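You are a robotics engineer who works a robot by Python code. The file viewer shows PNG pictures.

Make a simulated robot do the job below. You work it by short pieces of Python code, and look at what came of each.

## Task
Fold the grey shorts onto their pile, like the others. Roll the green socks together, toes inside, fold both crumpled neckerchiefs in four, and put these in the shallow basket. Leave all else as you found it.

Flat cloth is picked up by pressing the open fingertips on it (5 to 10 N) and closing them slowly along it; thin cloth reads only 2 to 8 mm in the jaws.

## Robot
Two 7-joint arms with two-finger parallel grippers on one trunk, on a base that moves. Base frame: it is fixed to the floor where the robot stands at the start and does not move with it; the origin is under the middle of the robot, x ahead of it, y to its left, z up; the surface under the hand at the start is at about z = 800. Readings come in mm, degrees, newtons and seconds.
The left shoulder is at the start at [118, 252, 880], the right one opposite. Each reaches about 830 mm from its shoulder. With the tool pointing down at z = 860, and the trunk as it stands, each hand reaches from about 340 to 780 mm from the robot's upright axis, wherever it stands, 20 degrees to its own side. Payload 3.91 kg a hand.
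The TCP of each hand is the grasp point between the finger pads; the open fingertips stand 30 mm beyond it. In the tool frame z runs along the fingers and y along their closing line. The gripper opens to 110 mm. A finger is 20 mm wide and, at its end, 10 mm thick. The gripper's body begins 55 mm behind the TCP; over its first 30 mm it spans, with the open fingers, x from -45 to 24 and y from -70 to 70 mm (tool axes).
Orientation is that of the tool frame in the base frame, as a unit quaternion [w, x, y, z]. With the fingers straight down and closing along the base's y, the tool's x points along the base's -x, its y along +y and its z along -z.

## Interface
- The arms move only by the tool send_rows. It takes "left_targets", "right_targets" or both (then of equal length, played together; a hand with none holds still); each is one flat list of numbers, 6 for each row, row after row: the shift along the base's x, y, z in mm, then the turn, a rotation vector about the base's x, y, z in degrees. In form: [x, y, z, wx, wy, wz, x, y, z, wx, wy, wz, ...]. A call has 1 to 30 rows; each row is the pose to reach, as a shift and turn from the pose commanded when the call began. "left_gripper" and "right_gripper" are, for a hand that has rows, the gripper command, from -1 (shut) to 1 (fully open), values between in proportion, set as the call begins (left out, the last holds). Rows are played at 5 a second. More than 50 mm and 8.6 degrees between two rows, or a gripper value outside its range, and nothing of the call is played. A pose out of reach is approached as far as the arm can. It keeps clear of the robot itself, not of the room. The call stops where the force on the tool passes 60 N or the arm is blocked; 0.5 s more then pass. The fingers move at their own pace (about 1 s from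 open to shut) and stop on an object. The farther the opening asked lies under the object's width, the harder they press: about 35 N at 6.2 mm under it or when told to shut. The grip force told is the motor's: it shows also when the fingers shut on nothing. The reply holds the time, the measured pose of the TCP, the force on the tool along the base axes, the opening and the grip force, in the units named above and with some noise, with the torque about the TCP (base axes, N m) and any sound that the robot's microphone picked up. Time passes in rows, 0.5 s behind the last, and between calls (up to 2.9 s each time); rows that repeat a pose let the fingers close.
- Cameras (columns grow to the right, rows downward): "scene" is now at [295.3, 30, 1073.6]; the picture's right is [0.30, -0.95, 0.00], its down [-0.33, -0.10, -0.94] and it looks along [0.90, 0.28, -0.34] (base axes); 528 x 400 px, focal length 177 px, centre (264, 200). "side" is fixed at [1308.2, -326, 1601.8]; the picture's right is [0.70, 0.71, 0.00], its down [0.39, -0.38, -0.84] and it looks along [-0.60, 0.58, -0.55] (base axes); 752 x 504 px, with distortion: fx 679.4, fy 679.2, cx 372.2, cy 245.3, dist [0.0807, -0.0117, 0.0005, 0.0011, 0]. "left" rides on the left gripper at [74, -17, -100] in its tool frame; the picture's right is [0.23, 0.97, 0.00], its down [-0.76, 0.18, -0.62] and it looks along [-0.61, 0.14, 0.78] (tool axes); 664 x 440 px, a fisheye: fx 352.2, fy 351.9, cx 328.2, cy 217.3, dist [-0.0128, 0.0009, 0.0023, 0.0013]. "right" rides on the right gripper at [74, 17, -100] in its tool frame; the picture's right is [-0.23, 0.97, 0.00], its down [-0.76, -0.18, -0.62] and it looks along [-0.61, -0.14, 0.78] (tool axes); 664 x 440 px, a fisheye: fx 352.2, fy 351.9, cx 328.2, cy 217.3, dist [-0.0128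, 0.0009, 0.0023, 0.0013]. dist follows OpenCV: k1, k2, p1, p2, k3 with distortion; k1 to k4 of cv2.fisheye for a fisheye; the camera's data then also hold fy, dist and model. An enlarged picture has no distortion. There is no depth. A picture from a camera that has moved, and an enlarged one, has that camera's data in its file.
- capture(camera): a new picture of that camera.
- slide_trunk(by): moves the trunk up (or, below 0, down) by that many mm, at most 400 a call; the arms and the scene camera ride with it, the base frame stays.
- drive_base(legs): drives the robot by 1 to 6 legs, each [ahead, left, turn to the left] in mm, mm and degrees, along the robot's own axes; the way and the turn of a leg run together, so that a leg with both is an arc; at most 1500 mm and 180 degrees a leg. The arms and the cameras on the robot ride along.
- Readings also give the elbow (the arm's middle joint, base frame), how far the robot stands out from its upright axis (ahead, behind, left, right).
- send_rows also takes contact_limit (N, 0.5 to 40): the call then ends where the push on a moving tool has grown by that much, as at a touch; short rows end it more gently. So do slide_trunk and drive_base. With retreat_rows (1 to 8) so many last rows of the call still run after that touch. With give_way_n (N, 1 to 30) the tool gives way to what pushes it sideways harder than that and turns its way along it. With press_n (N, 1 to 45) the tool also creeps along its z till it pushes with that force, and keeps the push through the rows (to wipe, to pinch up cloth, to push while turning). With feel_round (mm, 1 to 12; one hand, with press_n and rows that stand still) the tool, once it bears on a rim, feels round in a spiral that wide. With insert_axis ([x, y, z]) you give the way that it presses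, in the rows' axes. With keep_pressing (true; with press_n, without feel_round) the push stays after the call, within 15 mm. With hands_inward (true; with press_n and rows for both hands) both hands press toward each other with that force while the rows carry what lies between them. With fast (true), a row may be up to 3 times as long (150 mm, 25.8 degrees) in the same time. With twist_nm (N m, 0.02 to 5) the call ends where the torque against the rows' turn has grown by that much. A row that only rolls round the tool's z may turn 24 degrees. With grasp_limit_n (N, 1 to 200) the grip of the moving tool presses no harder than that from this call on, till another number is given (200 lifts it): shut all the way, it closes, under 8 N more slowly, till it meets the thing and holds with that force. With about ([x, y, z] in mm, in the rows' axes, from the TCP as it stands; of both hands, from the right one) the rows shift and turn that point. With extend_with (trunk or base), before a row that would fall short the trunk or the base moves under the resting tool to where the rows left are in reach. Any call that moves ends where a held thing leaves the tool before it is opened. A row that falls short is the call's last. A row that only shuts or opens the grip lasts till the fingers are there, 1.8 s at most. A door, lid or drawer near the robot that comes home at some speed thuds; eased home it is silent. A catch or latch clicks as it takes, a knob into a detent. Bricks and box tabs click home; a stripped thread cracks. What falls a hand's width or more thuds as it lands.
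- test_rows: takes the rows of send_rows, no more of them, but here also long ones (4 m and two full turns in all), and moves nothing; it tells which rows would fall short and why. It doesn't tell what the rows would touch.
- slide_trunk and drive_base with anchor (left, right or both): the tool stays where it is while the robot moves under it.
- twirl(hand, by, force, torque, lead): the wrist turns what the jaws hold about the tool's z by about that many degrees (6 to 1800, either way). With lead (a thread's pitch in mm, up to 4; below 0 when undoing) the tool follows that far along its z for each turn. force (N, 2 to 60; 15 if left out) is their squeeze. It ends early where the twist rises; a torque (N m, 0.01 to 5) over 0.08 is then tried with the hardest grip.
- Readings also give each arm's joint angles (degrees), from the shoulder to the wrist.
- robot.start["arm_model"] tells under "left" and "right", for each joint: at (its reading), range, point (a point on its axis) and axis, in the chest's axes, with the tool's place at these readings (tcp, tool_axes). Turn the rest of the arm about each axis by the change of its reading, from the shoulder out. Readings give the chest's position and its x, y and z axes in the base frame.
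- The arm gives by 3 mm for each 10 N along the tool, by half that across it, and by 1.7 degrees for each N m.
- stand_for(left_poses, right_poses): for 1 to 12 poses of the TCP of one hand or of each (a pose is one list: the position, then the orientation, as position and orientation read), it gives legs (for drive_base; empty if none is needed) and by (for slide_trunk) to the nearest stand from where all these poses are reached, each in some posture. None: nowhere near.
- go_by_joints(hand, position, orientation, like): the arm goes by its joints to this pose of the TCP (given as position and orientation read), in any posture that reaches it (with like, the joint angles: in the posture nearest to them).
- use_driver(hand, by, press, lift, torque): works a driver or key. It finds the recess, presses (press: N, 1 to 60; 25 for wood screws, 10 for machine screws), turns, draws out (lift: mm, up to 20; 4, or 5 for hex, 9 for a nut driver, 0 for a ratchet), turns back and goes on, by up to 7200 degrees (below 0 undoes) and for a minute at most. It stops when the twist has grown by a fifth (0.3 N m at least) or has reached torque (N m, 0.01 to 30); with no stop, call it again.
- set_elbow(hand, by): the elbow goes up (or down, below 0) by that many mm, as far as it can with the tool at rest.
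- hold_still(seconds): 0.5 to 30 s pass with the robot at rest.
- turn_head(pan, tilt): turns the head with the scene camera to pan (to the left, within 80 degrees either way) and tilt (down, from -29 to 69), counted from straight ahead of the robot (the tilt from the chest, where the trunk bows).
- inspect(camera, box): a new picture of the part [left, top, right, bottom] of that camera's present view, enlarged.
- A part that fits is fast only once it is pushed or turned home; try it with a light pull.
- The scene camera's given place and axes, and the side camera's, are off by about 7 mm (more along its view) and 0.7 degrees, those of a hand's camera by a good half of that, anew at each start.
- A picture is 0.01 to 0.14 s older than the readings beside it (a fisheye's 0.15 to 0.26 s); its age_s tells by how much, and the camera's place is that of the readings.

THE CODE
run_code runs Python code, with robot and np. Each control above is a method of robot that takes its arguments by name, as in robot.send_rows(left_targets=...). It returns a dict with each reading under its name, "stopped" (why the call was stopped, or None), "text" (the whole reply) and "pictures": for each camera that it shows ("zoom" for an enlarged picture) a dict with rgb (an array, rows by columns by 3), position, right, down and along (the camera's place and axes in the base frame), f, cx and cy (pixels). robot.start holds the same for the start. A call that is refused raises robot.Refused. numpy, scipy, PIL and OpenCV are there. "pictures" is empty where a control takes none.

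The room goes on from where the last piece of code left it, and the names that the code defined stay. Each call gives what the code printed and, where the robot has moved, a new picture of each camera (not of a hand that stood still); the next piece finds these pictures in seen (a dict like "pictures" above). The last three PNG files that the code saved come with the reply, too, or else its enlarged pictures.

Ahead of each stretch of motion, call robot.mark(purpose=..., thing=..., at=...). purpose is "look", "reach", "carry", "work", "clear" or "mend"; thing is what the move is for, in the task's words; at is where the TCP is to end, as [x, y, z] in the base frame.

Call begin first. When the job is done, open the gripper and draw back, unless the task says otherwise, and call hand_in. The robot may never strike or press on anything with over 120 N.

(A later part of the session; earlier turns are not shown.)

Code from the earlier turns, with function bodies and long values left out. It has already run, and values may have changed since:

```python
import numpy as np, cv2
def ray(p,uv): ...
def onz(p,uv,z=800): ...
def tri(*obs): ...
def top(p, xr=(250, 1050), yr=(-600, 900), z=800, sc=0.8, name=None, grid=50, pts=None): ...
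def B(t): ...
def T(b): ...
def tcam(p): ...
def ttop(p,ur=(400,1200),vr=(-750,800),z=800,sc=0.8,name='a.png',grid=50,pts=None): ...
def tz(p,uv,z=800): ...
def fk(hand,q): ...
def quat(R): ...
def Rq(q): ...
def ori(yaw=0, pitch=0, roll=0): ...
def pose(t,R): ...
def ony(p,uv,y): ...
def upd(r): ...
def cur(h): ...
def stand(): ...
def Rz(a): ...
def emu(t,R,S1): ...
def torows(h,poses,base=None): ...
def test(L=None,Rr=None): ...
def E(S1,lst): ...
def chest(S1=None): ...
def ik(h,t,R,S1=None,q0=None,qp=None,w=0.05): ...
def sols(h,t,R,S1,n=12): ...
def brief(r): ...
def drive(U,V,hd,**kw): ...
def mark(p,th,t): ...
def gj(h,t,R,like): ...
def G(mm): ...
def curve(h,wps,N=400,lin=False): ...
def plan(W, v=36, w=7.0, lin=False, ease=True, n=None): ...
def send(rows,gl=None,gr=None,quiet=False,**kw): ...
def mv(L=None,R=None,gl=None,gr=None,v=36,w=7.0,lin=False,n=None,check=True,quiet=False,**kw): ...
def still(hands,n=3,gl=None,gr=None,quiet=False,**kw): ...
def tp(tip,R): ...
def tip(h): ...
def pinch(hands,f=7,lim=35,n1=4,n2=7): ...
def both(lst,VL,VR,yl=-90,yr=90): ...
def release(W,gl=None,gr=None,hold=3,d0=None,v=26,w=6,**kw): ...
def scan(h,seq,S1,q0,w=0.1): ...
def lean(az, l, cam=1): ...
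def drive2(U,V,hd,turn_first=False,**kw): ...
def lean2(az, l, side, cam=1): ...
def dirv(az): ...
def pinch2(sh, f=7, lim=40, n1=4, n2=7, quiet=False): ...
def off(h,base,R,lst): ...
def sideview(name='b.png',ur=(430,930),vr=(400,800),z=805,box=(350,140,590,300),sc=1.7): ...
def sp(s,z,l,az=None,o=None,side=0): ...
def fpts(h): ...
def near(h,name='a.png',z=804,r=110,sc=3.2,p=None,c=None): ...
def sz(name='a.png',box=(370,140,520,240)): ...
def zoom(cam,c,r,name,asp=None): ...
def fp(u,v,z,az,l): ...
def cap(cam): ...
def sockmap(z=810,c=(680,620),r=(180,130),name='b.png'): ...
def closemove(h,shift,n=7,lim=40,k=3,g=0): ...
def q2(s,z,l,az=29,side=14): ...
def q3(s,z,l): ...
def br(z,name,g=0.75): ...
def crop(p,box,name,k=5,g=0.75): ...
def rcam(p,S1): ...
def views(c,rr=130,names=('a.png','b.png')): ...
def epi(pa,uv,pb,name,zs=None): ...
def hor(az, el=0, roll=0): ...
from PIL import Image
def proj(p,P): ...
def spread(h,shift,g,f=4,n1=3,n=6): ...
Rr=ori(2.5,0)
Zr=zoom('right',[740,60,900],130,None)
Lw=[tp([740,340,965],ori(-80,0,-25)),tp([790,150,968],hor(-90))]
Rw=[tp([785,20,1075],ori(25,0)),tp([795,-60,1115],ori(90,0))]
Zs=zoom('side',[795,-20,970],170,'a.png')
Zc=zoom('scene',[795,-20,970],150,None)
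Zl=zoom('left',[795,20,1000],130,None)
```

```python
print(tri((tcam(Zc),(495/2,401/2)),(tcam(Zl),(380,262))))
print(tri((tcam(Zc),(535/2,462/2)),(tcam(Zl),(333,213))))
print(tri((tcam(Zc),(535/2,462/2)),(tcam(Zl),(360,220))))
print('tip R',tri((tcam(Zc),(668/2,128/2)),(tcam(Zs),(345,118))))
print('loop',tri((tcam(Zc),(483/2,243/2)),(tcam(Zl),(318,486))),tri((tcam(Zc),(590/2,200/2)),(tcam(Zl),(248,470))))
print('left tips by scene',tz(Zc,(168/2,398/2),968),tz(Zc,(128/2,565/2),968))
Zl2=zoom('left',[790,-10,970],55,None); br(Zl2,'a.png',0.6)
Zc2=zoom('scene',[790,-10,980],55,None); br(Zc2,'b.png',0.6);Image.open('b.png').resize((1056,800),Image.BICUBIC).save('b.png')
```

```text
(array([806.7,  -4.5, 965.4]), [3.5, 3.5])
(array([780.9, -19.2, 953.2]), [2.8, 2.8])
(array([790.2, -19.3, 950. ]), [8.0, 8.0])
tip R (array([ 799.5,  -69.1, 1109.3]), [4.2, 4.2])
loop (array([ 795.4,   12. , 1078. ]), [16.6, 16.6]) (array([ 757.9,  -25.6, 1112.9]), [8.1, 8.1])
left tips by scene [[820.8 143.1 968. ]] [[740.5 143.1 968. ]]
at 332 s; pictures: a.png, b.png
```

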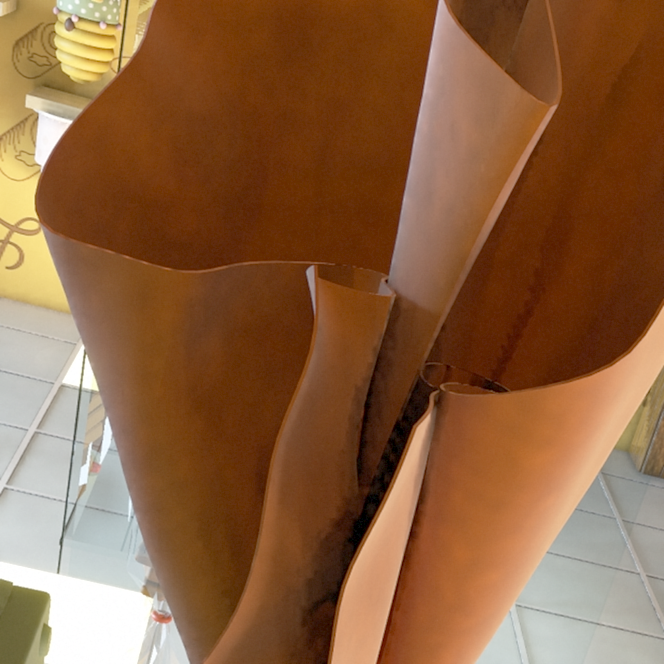

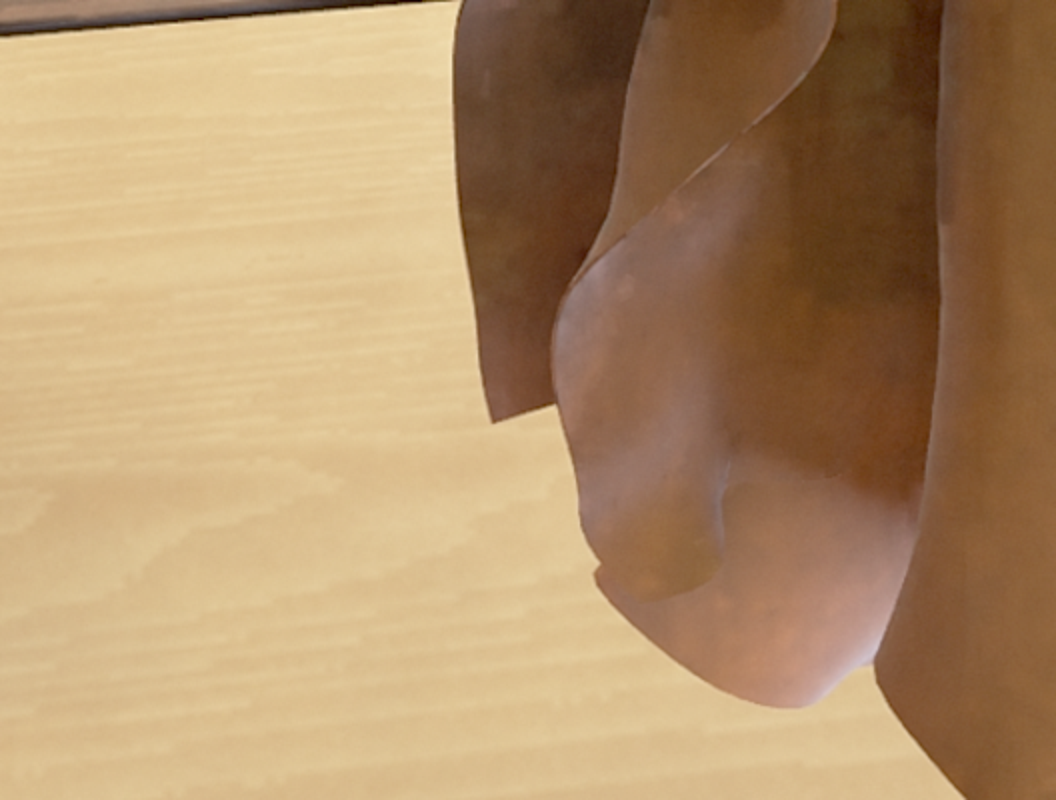

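```python
def shc(p,d):
    q=tcam(p);q=dict(q);q['position']=q['position']+np.array(d,float);return q
def dense(E,n=200):
    E=np.array(E,float);return np.stack([np.interp(np.linspace(0,len(E)-1,n),np.arange(len(E)),E[:,k]) for k in range(2)],1)
def curve3(qa,Ea,qb,Eb):
    Db=ray(qb,dense(Eb));out=[]
    for da in ray(qa,np.array(Ea,float)):
        w=qa['position']-qb['position'];b=Db@da;d=w@da;e=Db@w;den=1-b*b
        s=(b*e-d)/den;t=(e-b*d)/den
        Pa=qa['position']+s[:,None]*da;Pb=qb['position']+t[:,None]*Db
        er=np.linalg.norm(Pa-Pb,axis=1);i=er.argmin();out.append(np.r_[Pa[i],er[i]])
    return np.array(out).round(1)
qc=shc(Zc,[0,7,5]);ql=tcam(Zl)
print(proj(qc,[[835,149,978],[745,149,958],[788,-49.5,1115],[784,-69.5,1115]])*2)
print(curve3(qc,np.array([(483,243),(481,300),(487,360),(495,401)])/2,ql,[(318,486),(335,440),(342,380),(350,325),(368,290),(380,262)]))
print(curve3(qc,np.array([(590,200),(625,235),(600,288),(560,322),(520,355),(518,400),(528,445),(535,462)])/2,ql,[(280,480),(248,470),(252,425),(275,390),(300,355),(312,305),(328,260),(333,213)]))
print(tri((qc,(495/2,401/2)),(ql,(380,262))),tri((qc,(535/2,462/2)),(ql,(333,213))))
qc2=shc(Zc2,[0,7,5]);ql2=tcam(Zl2)
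print(tri((qc2,(493/2,422/2)),(ql2,(437,395))),tri((qc2,(600/2,565/2)),(ql2,(315,278))),tri((qc2,(715/2,570/2)),(ql2,(388,290))))
print(curve3(qc2,np.array([(597,575),(650,630),(730,690),(800,708)])/2,ql2,[(388,280),(310,262),(200,270),(100,250),(38,210),(60,140),(110,80)]))
```

```text
[[174.50555762 366.37920498]
 [140.19842517 579.0984039 ]
 [637.02565098 136.91589895]
 [691.10160961 138.7642986 ]]
[[8.0810e+02 6.9000e+00 1.0555e+03 1.0000e-01]
 [8.0460e+02 8.2000e+00 1.0280e+03 0.0000e+00]
 [8.0200e+02 5.7000e+00 9.9580e+02 1.0000e-01]
 [8.0710e+02 1.1000e+00 9.6500e+02 2.0000e+00]]
[[ 7.6210e+02 -2.5000e+01  1.1062e+03  4.0000e-01]
 [ 7.6170e+02 -3.8900e+01  1.0899e+03  1.0000e-01]
 [ 7.7410e+02 -3.5000e+01  1.0554e+03  0.0000e+00]
 [ 7.7940e+02 -2.0900e+01  1.0350e+03  1.0000e-01]
 [ 7.8110e+02 -5.0000e+00  1.0176e+03  3.0000e-01]
 [ 7.8230e+02 -4.9000e+00  9.9100e+02  0.0000e+00]
 [ 7.8360e+02 -1.0300e+01  9.6180e+02  1.0000e-01]
 [ 7.8170e+02 -1.3300e+01  9.5290e+02  1.5000e+00]]
(array([807.8,   1.3, 965.7]), [1.0, 1.0]) (array([782.3, -13.2, 953.3]), [0.8, 0.8])
(array([807.2,   1.9, 965.8]), [1.8, 1.8]) (array([782.3, -13.3, 955.7]), [0.7, 0.7]) (array([791. , -32.7, 953.4]), [8.9, 8.9])
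[[ 7.813e+02 -1.290e+01  9.535e+02  1.000e-01]
 [ 7.648e+02 -1.830e+01  9.597e+02  1.000e-01]
 [ 7.497e+02 -2.770e+01  9.633e+02  1.000e-01]
 [ 7.435e+02 -3.710e+01  9.657e+02  1.000e-01]]
at 332 s; pictures: none, as the robot has not moved
```

```python
mark('mend','orange neckerchief',[790,45,995])
r=mv(L=[tp([790,60,990],hor(-90)),tp([790,14,995],hor(-90))],gl=38,v=22)
Zl=zoom('left',[790,0,990],55,None); br(Zl,'a.png',0.6)
Zc=zoom('scene',[790,0,990],70,None); br(Zc,'b.png',0.6);Image.open('b.png').resize((1056,800),Image.BICUBIC).save('b.png')
Zs=zoom('side',[795,0,990],90,'c.png')
```

```text
t 333.6 stopped None stand [279.5  70.7  -8.1] trunk [-347.0, 168.0]
  left [789.3  44.2 995.3] z [ 0. -1. -0.] y [1. 0. 0.] F [ 1.6 -0.1  0.6] open 38.3 grip 0.1 q [86, 45, -60, 109, 137, -28, -66] elb [632. 496. 949.]
  right [ 794.5  -59.4 1145. ] z [ 0.  0. -1.] y [-1.  0. -0.] F [-0.6 -0.  -0.4] open 2.0 grip 34.6 q [148, 14, -87, 72, 113, -107, -36] elb [ 601. -278. 1235.]
  >> left joints allow a turn about the tool's z of: [120.0, -260.0]
at 334 s; pictures: scene, left, side, a.png, b.png, c.png
```

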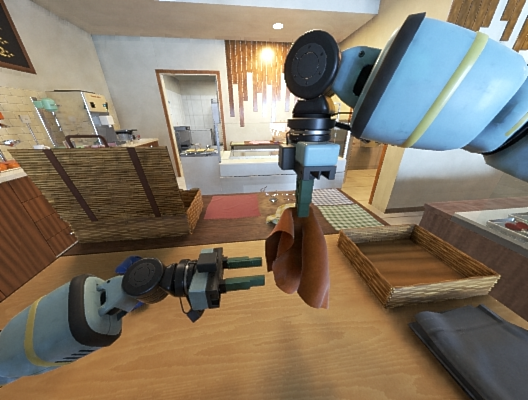

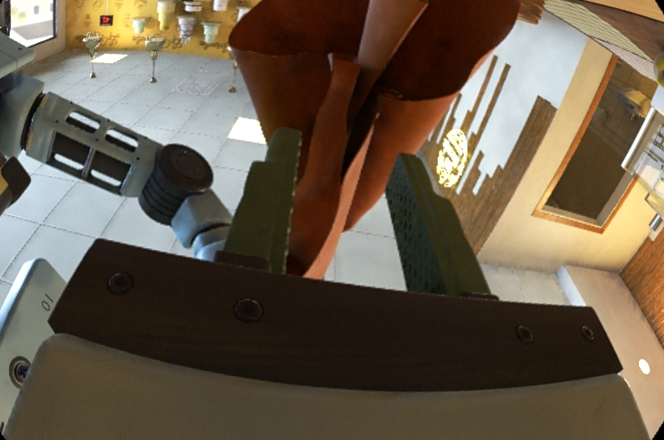

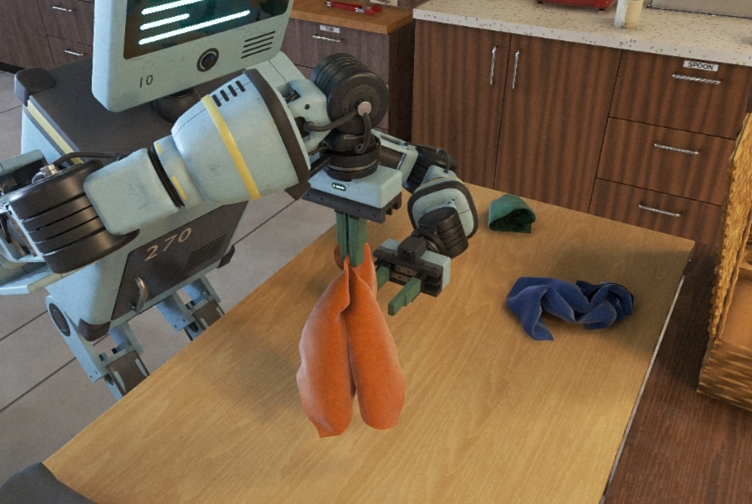

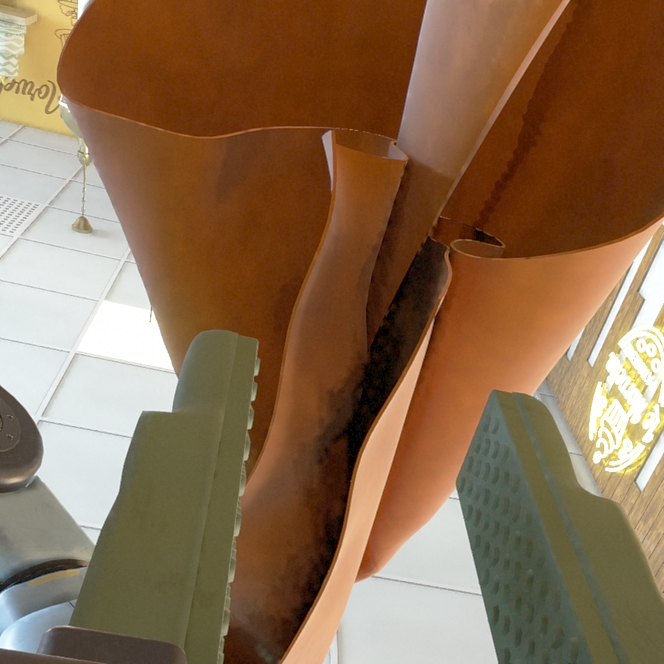

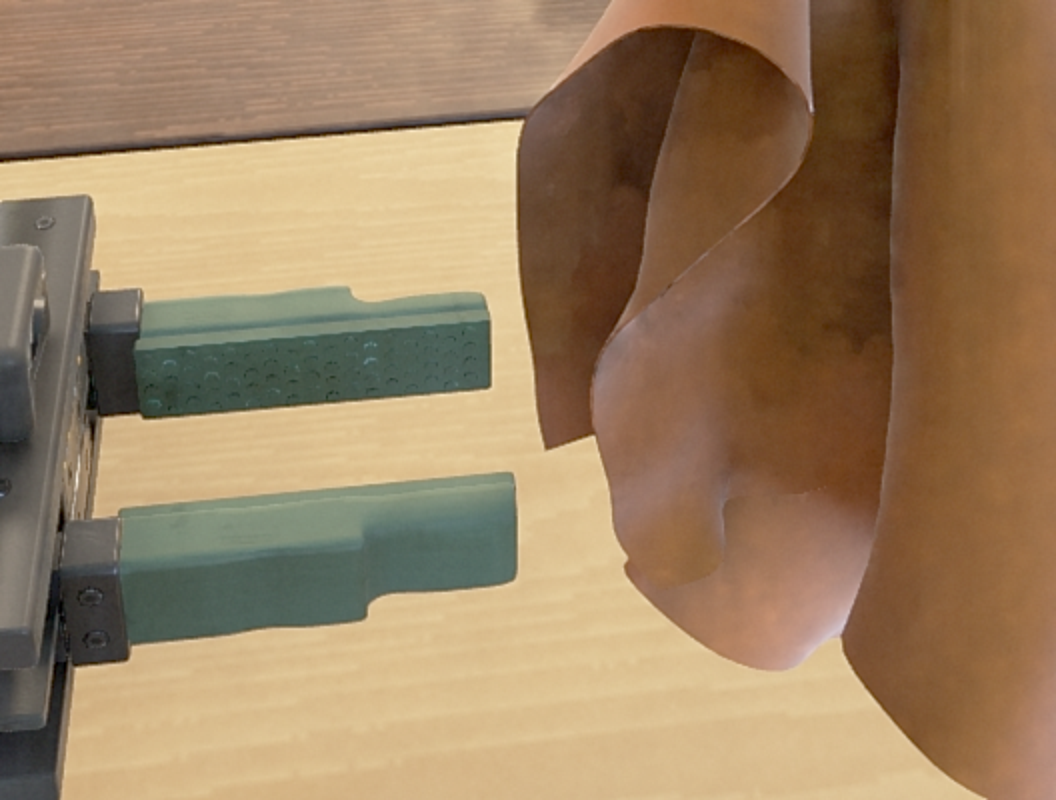

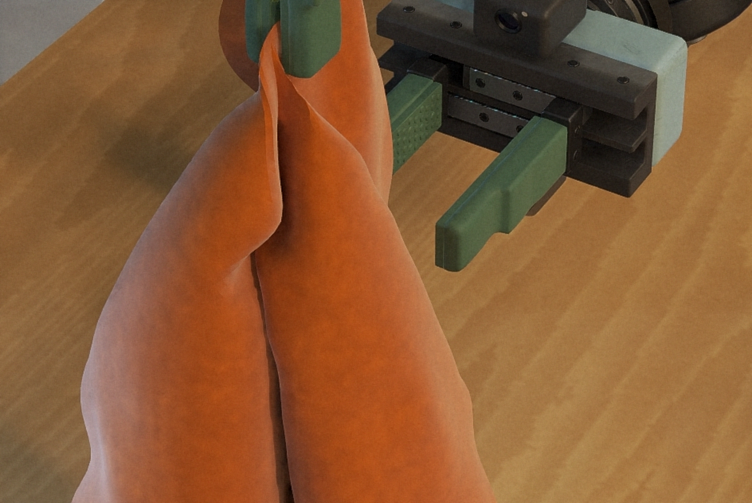

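```python
r=mv(L=[tp([788,-19,989],hor(-90))],v=12,quiet=True)
r=closemove('left',[0,0,0],n=5,lim=200)
r=mv(L=[tp([788,25,1000],hor(-90,-5))],v=18)
Zl=zoom('left',tip('left')+[0,-10,-10],55,None); br(Zl,'a.png',0.6)
Zc=zoom('scene',[790,0,1010],100,None); br(Zc,'b.png',0.6);Image.open('b.png').resize((1056,800),Image.BICUBIC).save('b.png')
Zs=zoom('side',[795,0,990],130,'c.png')
```

```text
t 336.6 stopped None stand [279.5  70.7  -8.1] trunk [-347.0, 168.0]
  left [788.4  12.  988.6] z [ 0. -1. -0.] y [ 1.  0. -0.] F [ 1.5 -0.2  0.5] open 2.3 grip 35.1 q [89, 40, -65, 108, 135, -24, -65] elb [648. 474. 948.]
  right [ 794.5  -59.5 1145. ] z [ 0.  0. -1.] y [-1.  0. -0.] F [-0.5 -0.2 -0.4] open 2.0 grip 35.6 q [148, 14, -87, 72, 113, -107, -36] elb [ 600. -278. 1234.]
  >> left joints allow a turn about the tool's z of: [120.0, -260.0]
t 338.1 stopped None stand [279.5  70.7  -8.1] trunk [-347.0, 168.0]
  left [ 788.    54.2 1003.1] z [-0.01 -1.   -0.08] y [ 1.   -0.01 -0.  ] F [ 1.4 -1.4  1.1] open 2.3 grip 35.0 q [92, 48, -65, 111, 134, -29, -60] elb [636. 508. 976.]
  right [ 794.5  -59.1 1144.6] z [-0.  0. -1.] y [-1.  0.  0.] F [-0.6  0.9 -1.3] open 2.0 grip 35.0 q [148, 14, -87, 72, 113, -107, -36] elb [ 600. -278. 1234.]
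  >> left joints allow a turn about the tool's z of: [130.0, -250.0]
at 339 s; pictures: scene, left, side, a.png, b.png, c.png
```

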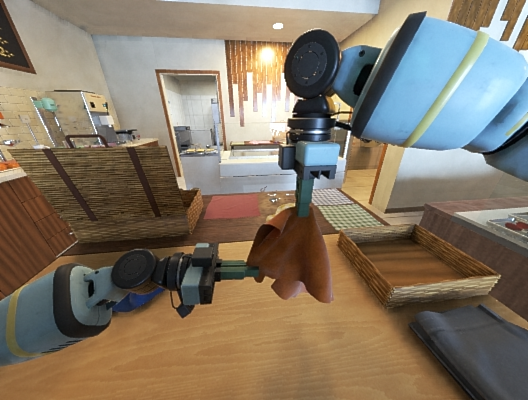

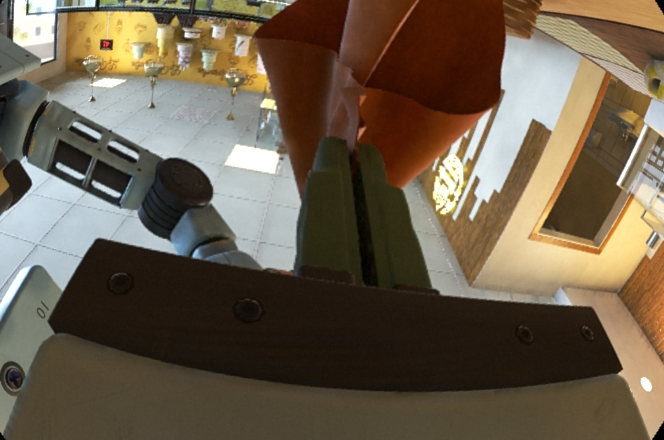

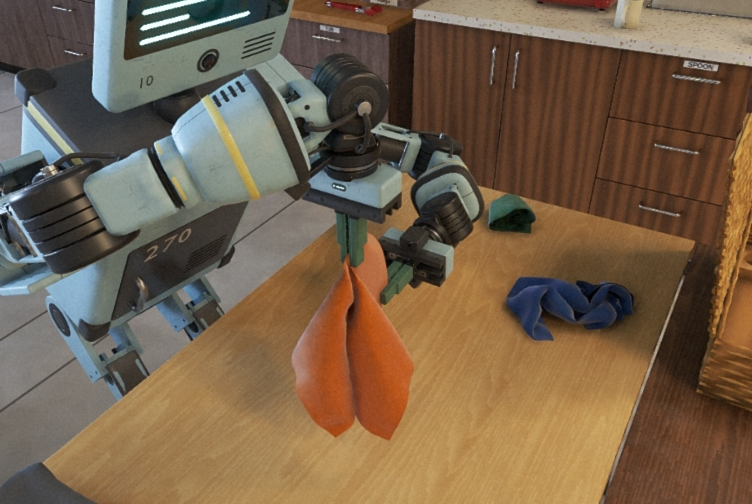

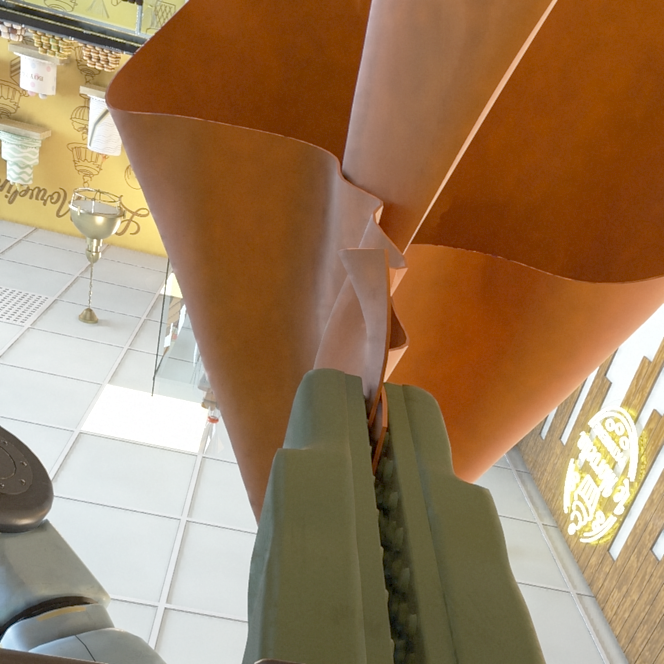

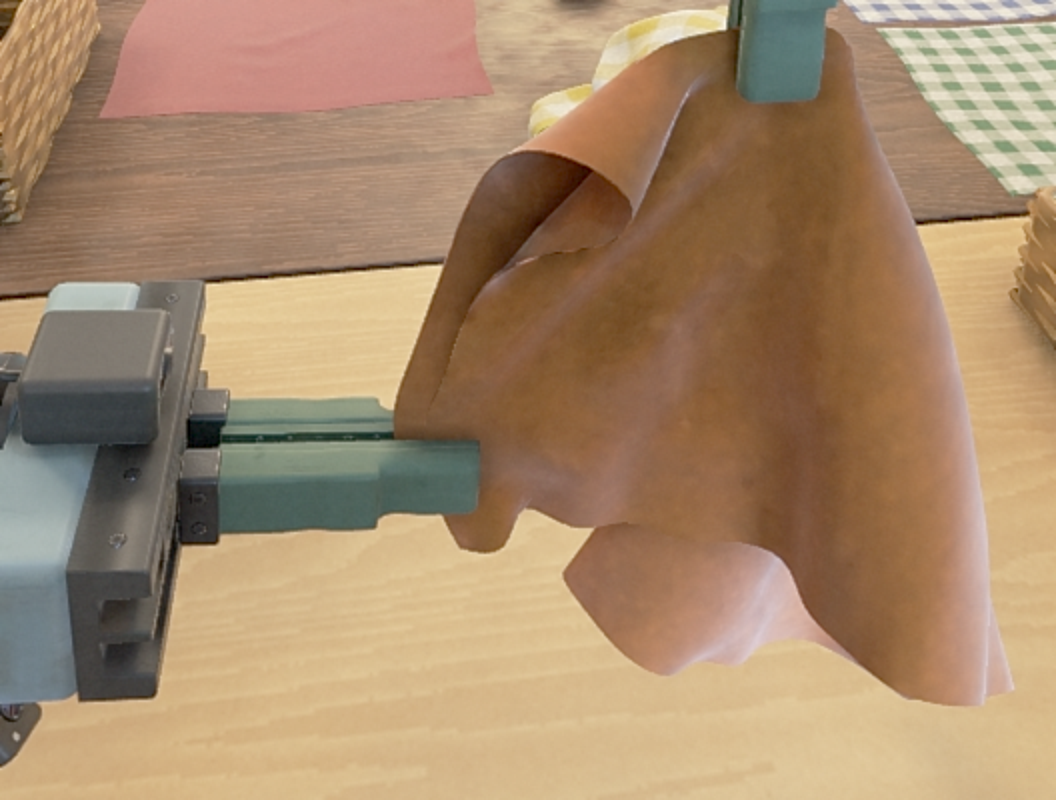

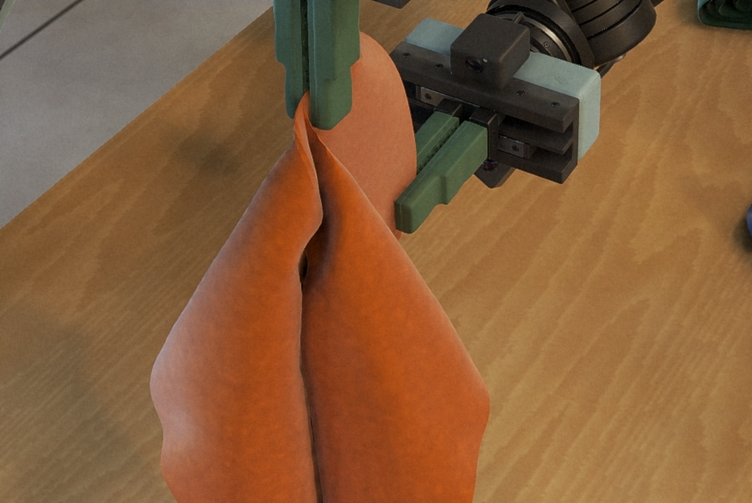

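```python
Lw=[tp([788,70,1075],hor(-90,-40)),tp([785,125,1170],ori(-90,0,0))]
Rw=[tp([792,-40,1112],hor(90,-50)),tp([786,8,1118],hor(90,-5))]
mark('mend','orange neckerchief',[785,125,1200])
r=mv(L=Lw,R=Rw,v=26,w=7)
Zc=zoom('scene',[790,50,1020],190,None); br(Zc,'b.png',0.7);Image.open('b.png').resize((1056,800),Image.BICUBIC).save('b.png')
Zs=zoom('side',[795,50,1000],200,'c.png')
```

```text
t 342.3 stopped None stand [279.5  70.7  -8.1] trunk [-347.0, 168.0]
  left [ 784.8  125.9 1199.4] z [ 0.01  0.   -1.  ] y [ 1.   -0.    0.01] F [-0.4  0.1 -0.4] open 2.3 grip 35.1 q [158, 23, -92, 78, 122, -109, -23] elb [ 652.  380. 1276.]
  right [ 786.8  -22.3 1120.7] z [ 0.01  1.   -0.09] y [-1.    0.01 -0.  ] F [-1.2 -1.2  1. ] open 2.0 grip 34.6 q [104, 35, -56, 96, 139, -51, -53] elb [ 569. -396. 1016.]
  >> left joints allow a turn about the tool's z of: [150.0, -200.0]
  >> right joints allow a turn about the tool's z of: [240.0, -130.0]
at 343 s; pictures: scene, right, left, side, b.png, c.png
```

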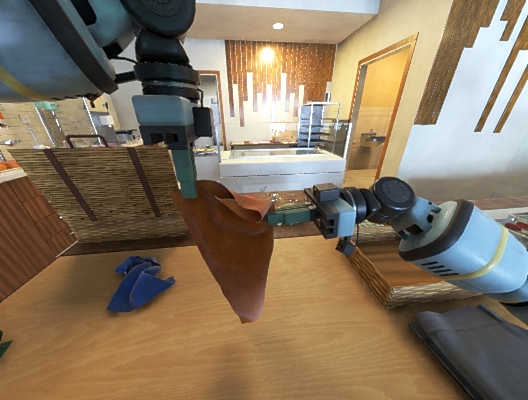

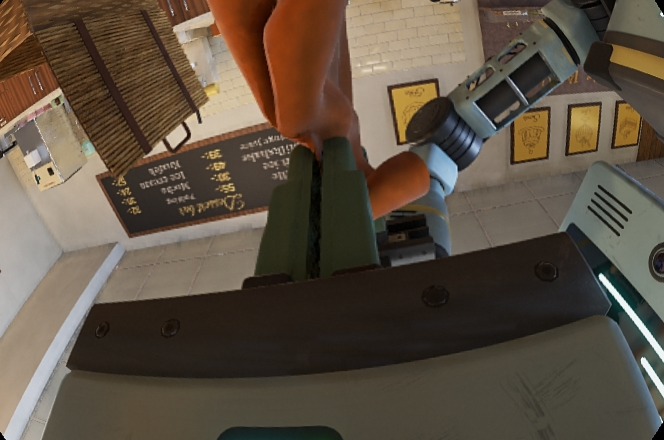

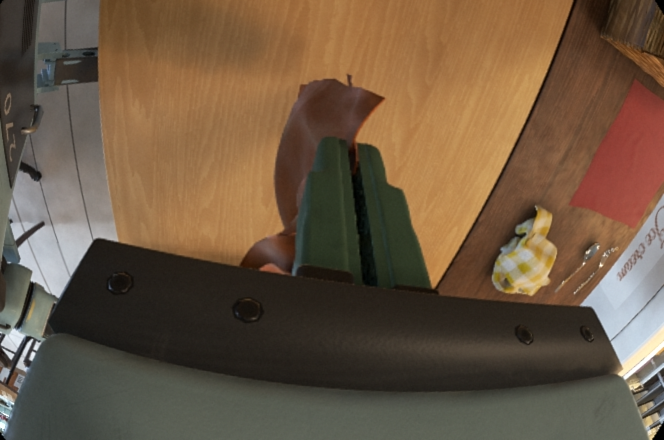

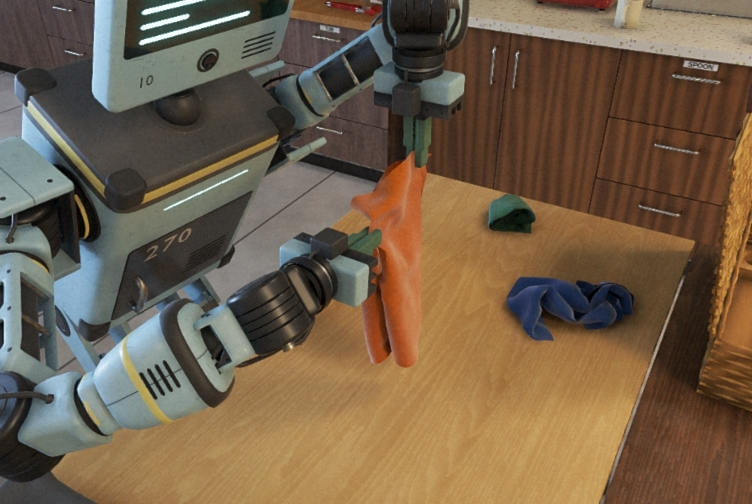

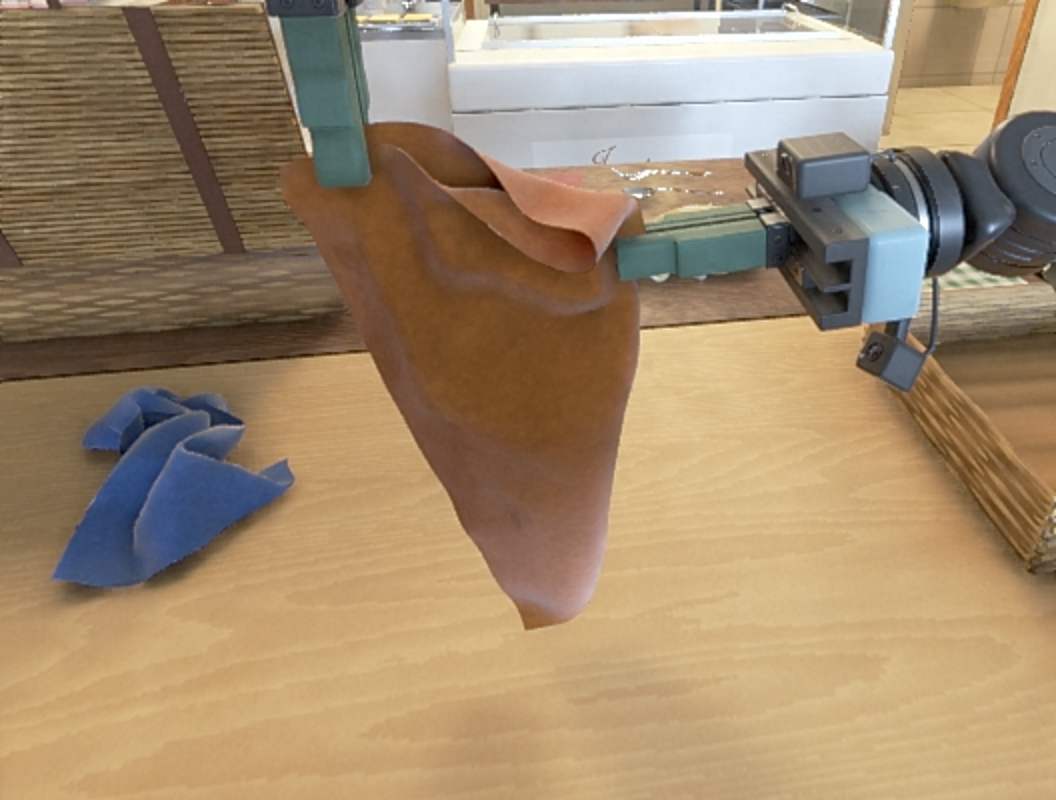

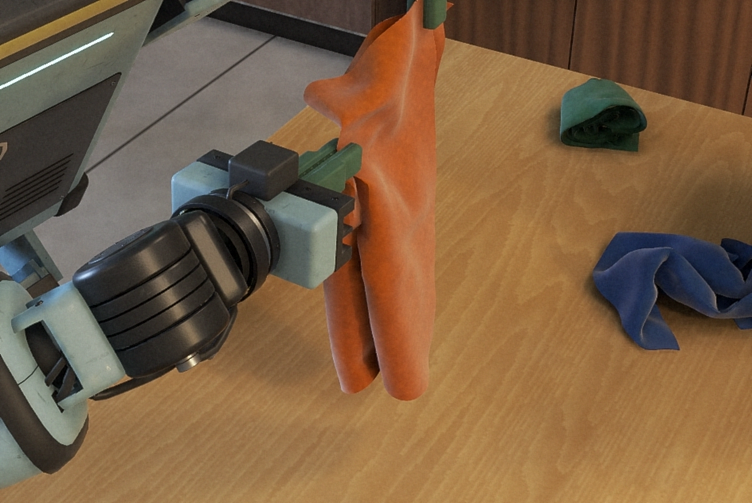

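```python
mark('mend','orange neckerchief',[786,-50,1060])
r=release({'right':[tp([786,-25,1110],hor(90,-3)),tp([786,-30,1055],hor(90,0))]},gr=60,hold=2,v=20)
Zc=zoom('scene',[790,100,1020],160,None); br(Zc,'b.png',0.7);Image.open('b.png').resize((1056,800),Image.BICUBIC).save('b.png')
Zs=zoom('side',[795,100,1020],170,'c.png')
Zr=zoom('right',[786,100,1020],170,None); br(Zr,'a.png',0.7)
```

```text
t 345.4 stopped None stand [279.5  70.6  -8.1] trunk [-347.0, 168.0]
  left [ 784.9  125.6 1199.2] z [ 0.01  0.   -1.  ] y [ 1.   -0.01  0.01] F [-0.3  0.1 -0.5] open 2.3 grip 34.7 q [158, 23, -92, 78, 122, -109, -23] elb [ 651.  379. 1275.]
  right [ 785.4  -60.3 1055.6] z [-0.01  1.    0.  ] y [-1.   -0.01  0.  ] F [-1.1 -1.6  1.1] open 59.7 grip 0.0 q [91, 38, -51, 96, 143, -55, -66] elb [ 537. -406.  962.]
  >> right joints allow a turn about the tool's z of: [250.0, -120.0]
at 346 s; pictures: scene, right, side, b.png, c.png, a.png
```

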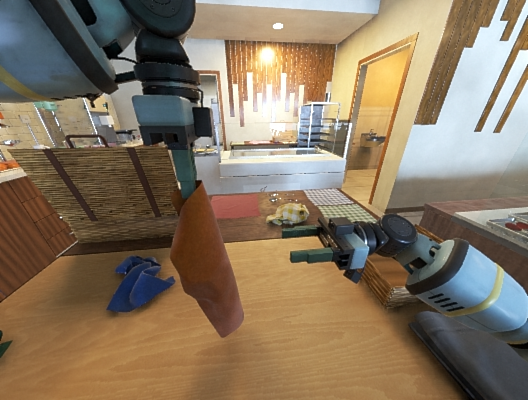

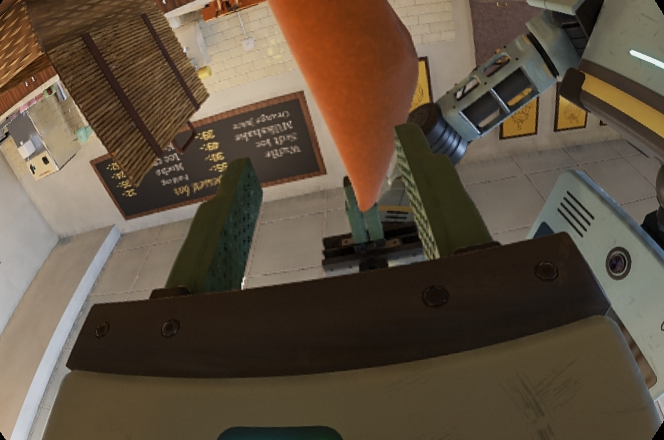

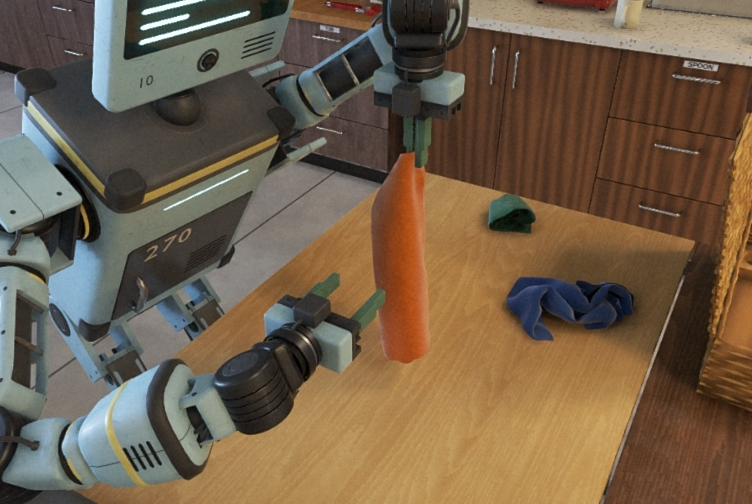

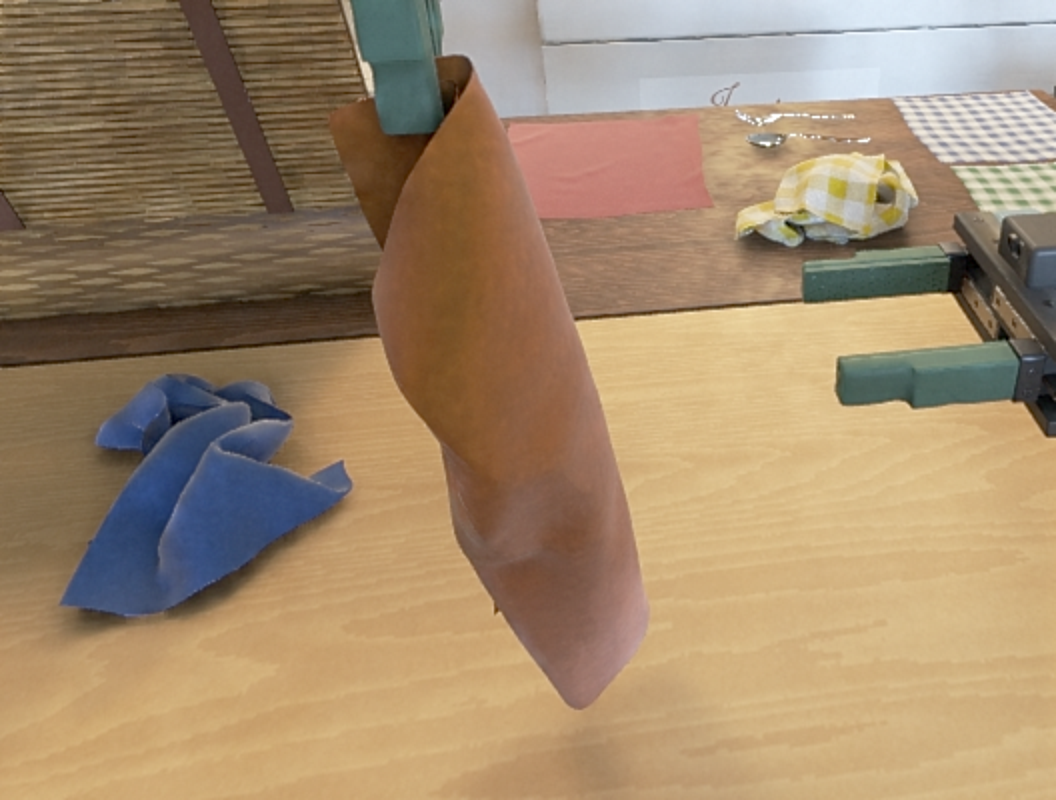

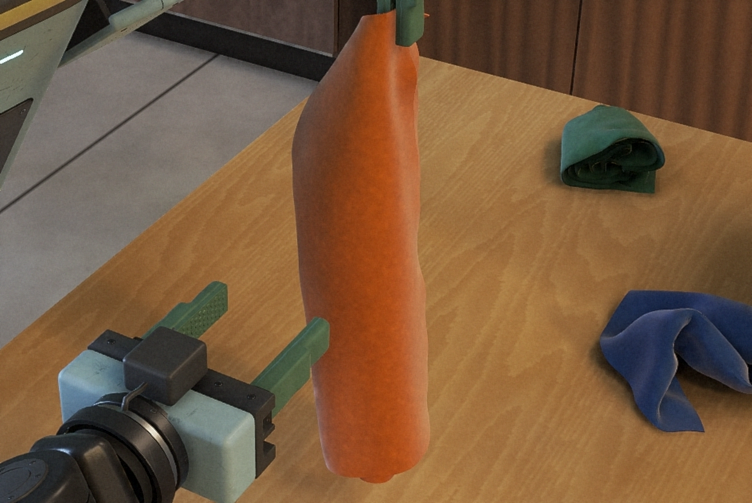

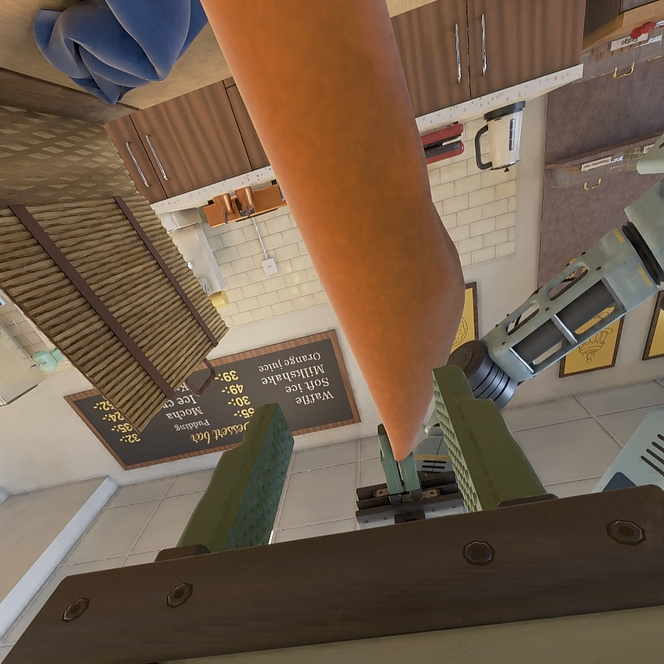

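```python
mark('mend','orange neckerchief',[785,125,1200])
r=mv(L=[tp([785,125,1172],ori(-20,0,0)),tp([785,125,1172],ori(50,0,0))],R=[tp([760,-10,1055],hor(75,0)),tp([715,15,1055],hor(55,0))],v=20,w=8)
Zc=zoom('scene',[785,110,1030],150,None); br(Zc,'b.png',0.7);Image.open('b.png').resize((1056,800),Image.BICUBIC).save('b.png')
Zs=zoom('side',[785,110,1030],170,'c.png')
Zr=zoom('right',[785,110,1030],150,None); br(Zr,'a.png',0.7)
```

```text
t 350.6 stopped None stand [279.5  70.6  -8.1] trunk [-347.0, 168.0]
  left [ 784.5  124.5 1202.6] z [ 0.  0. -1.] y [-0.76  0.64 -0.  ] F [-0.3  0.1 -0.4] open 2.3 grip 34.5 q [164, 22, -101, 77, 128, -105, 114] elb [ 635.  376. 1298.]
  right [ 698.2  -10.  1054.2] z [ 0.58  0.82 -0.  ] y [-0.82  0.58 -0.  ] F [-1.2 -0.6  0.7] open 59.7 grip 0.1 q [146, 47, -123, 140, 142, 34, -48] elb [ 514. -441. 1171.]
  >> left joints allow a turn about the tool's z of: [290.0, -60.0]
  >> right joints allow a turn about the tool's z of: [250.0, -150.0]
at 351 s; pictures: scene, right, left, side, b.png, c.png, a.png
```

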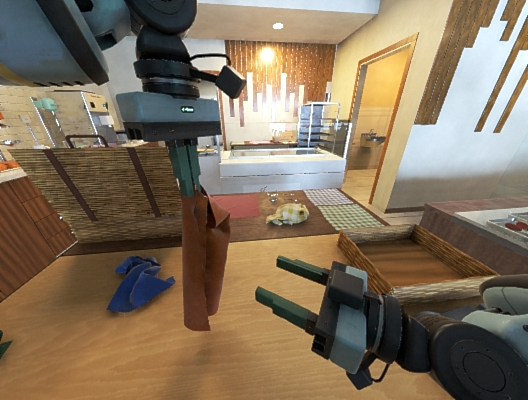

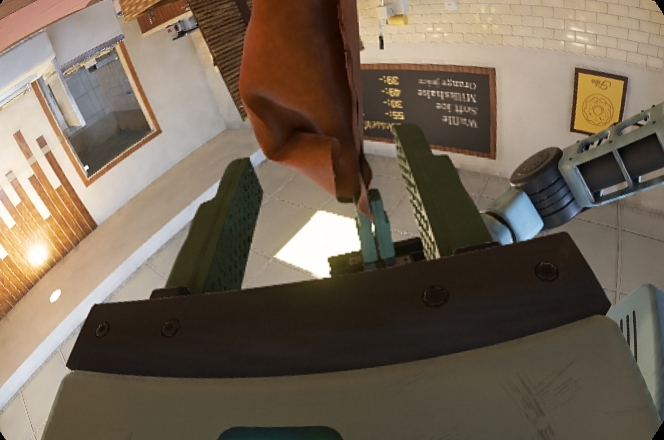

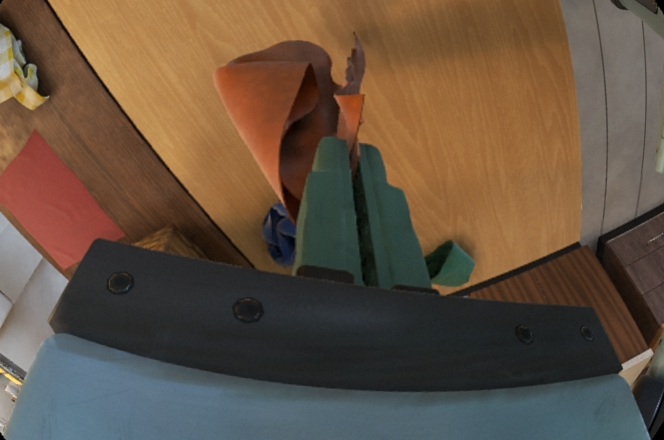

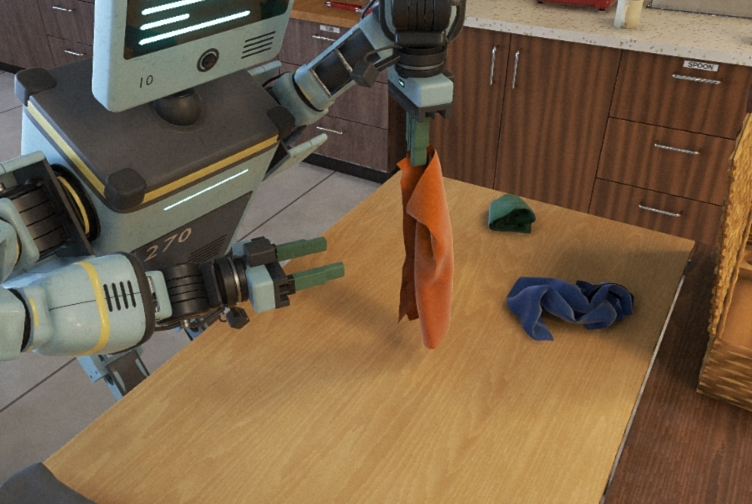

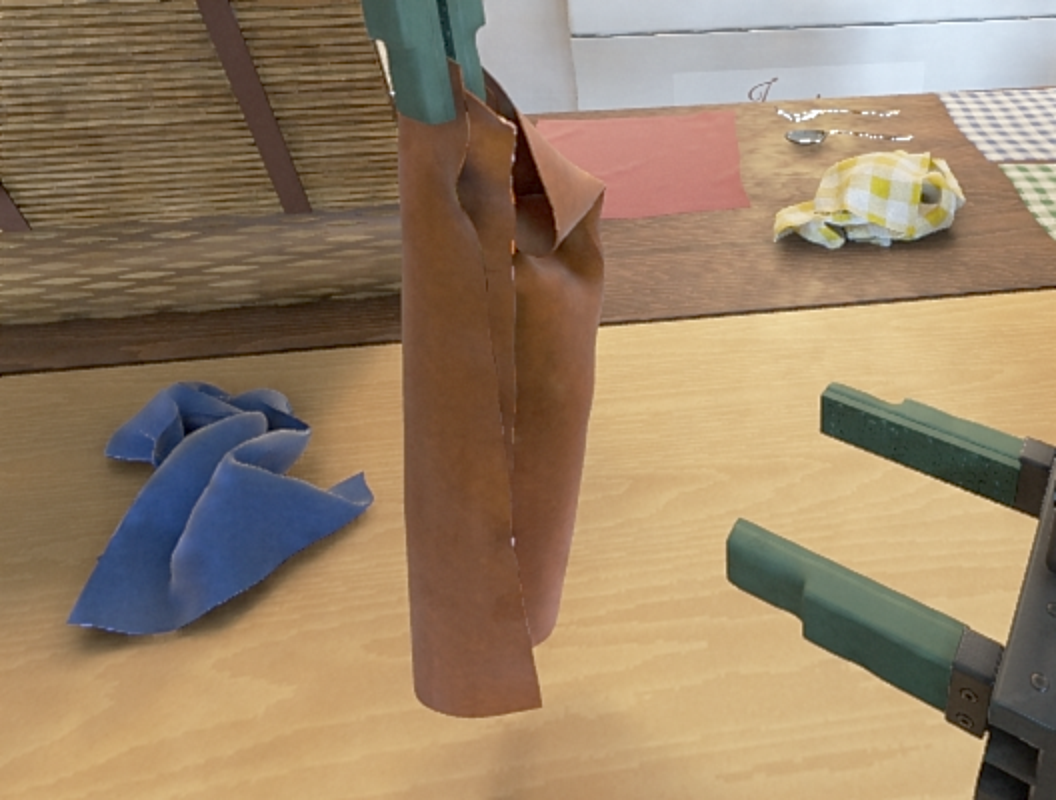

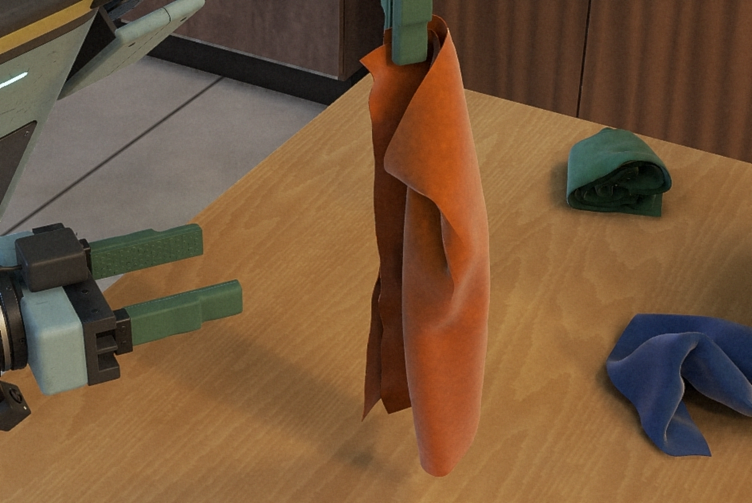

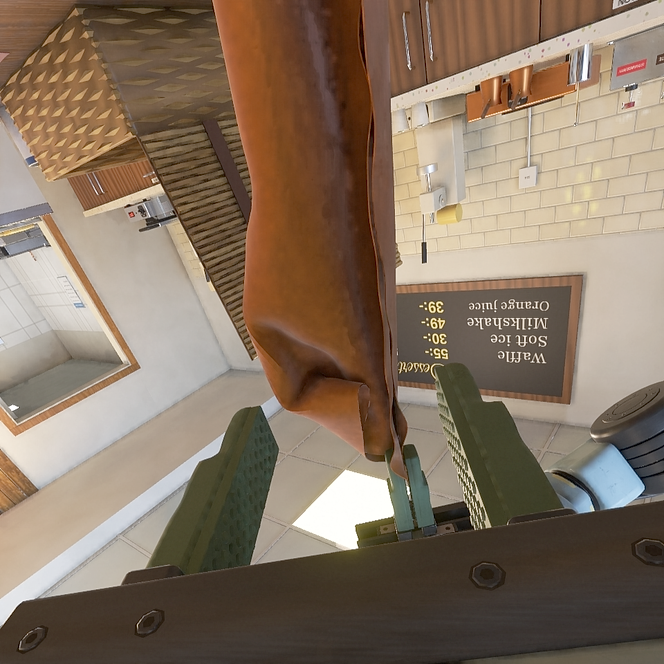

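```python
pl=cap('left')
qc=shc(Zc,[0,7,5])
print(tri((qc,(555/2,248/2)),(tcam(Zs),(385,165))),tri((tcam(pl),(310,62)),(tcam(Zs),(385,165))),tri((tcam(Zr),(362,385)),(tcam(Zs),(385,165))),tri((tcam(Zr),(362,385)),(tcam(pl),(310,62))))
P=tri((qc,(555/2,248/2)),(tcam(Zs),(385,165)))[0]
Zc=zoom('scene',P+[0,0,10],65,None); br(Zc,'a.png',0.6);Image.open('a.png').resize((1056,800),Image.BICUBIC).save('a.png')
Zs=zoom('side',P+[0,0,10],75,'b.png')
Zr=zoom('right',P+[0,0,10],60,None); Zl=zoom('left',P+[10,10,10],65,None)
Image.fromarray(np.hstack([(255*(z['rgb']/255.)**0.6).astype(np.uint8) for z in (Zr,Zl)])).save('c.png')
```

```text
(array([ 794.2,   99. , 1107.9]), [1.2, 1.2]) (array([ 786.3,   98.4, 1102.9]), [6.8, 6.8]) (array([ 788.6,  108.9, 1099.7]), [0.4, 0.4]) (array([ 781.1,   97.3, 1092.8]), [1.5, 1.5])
at 351 s; pictures: a.png, b.png, c.png
```

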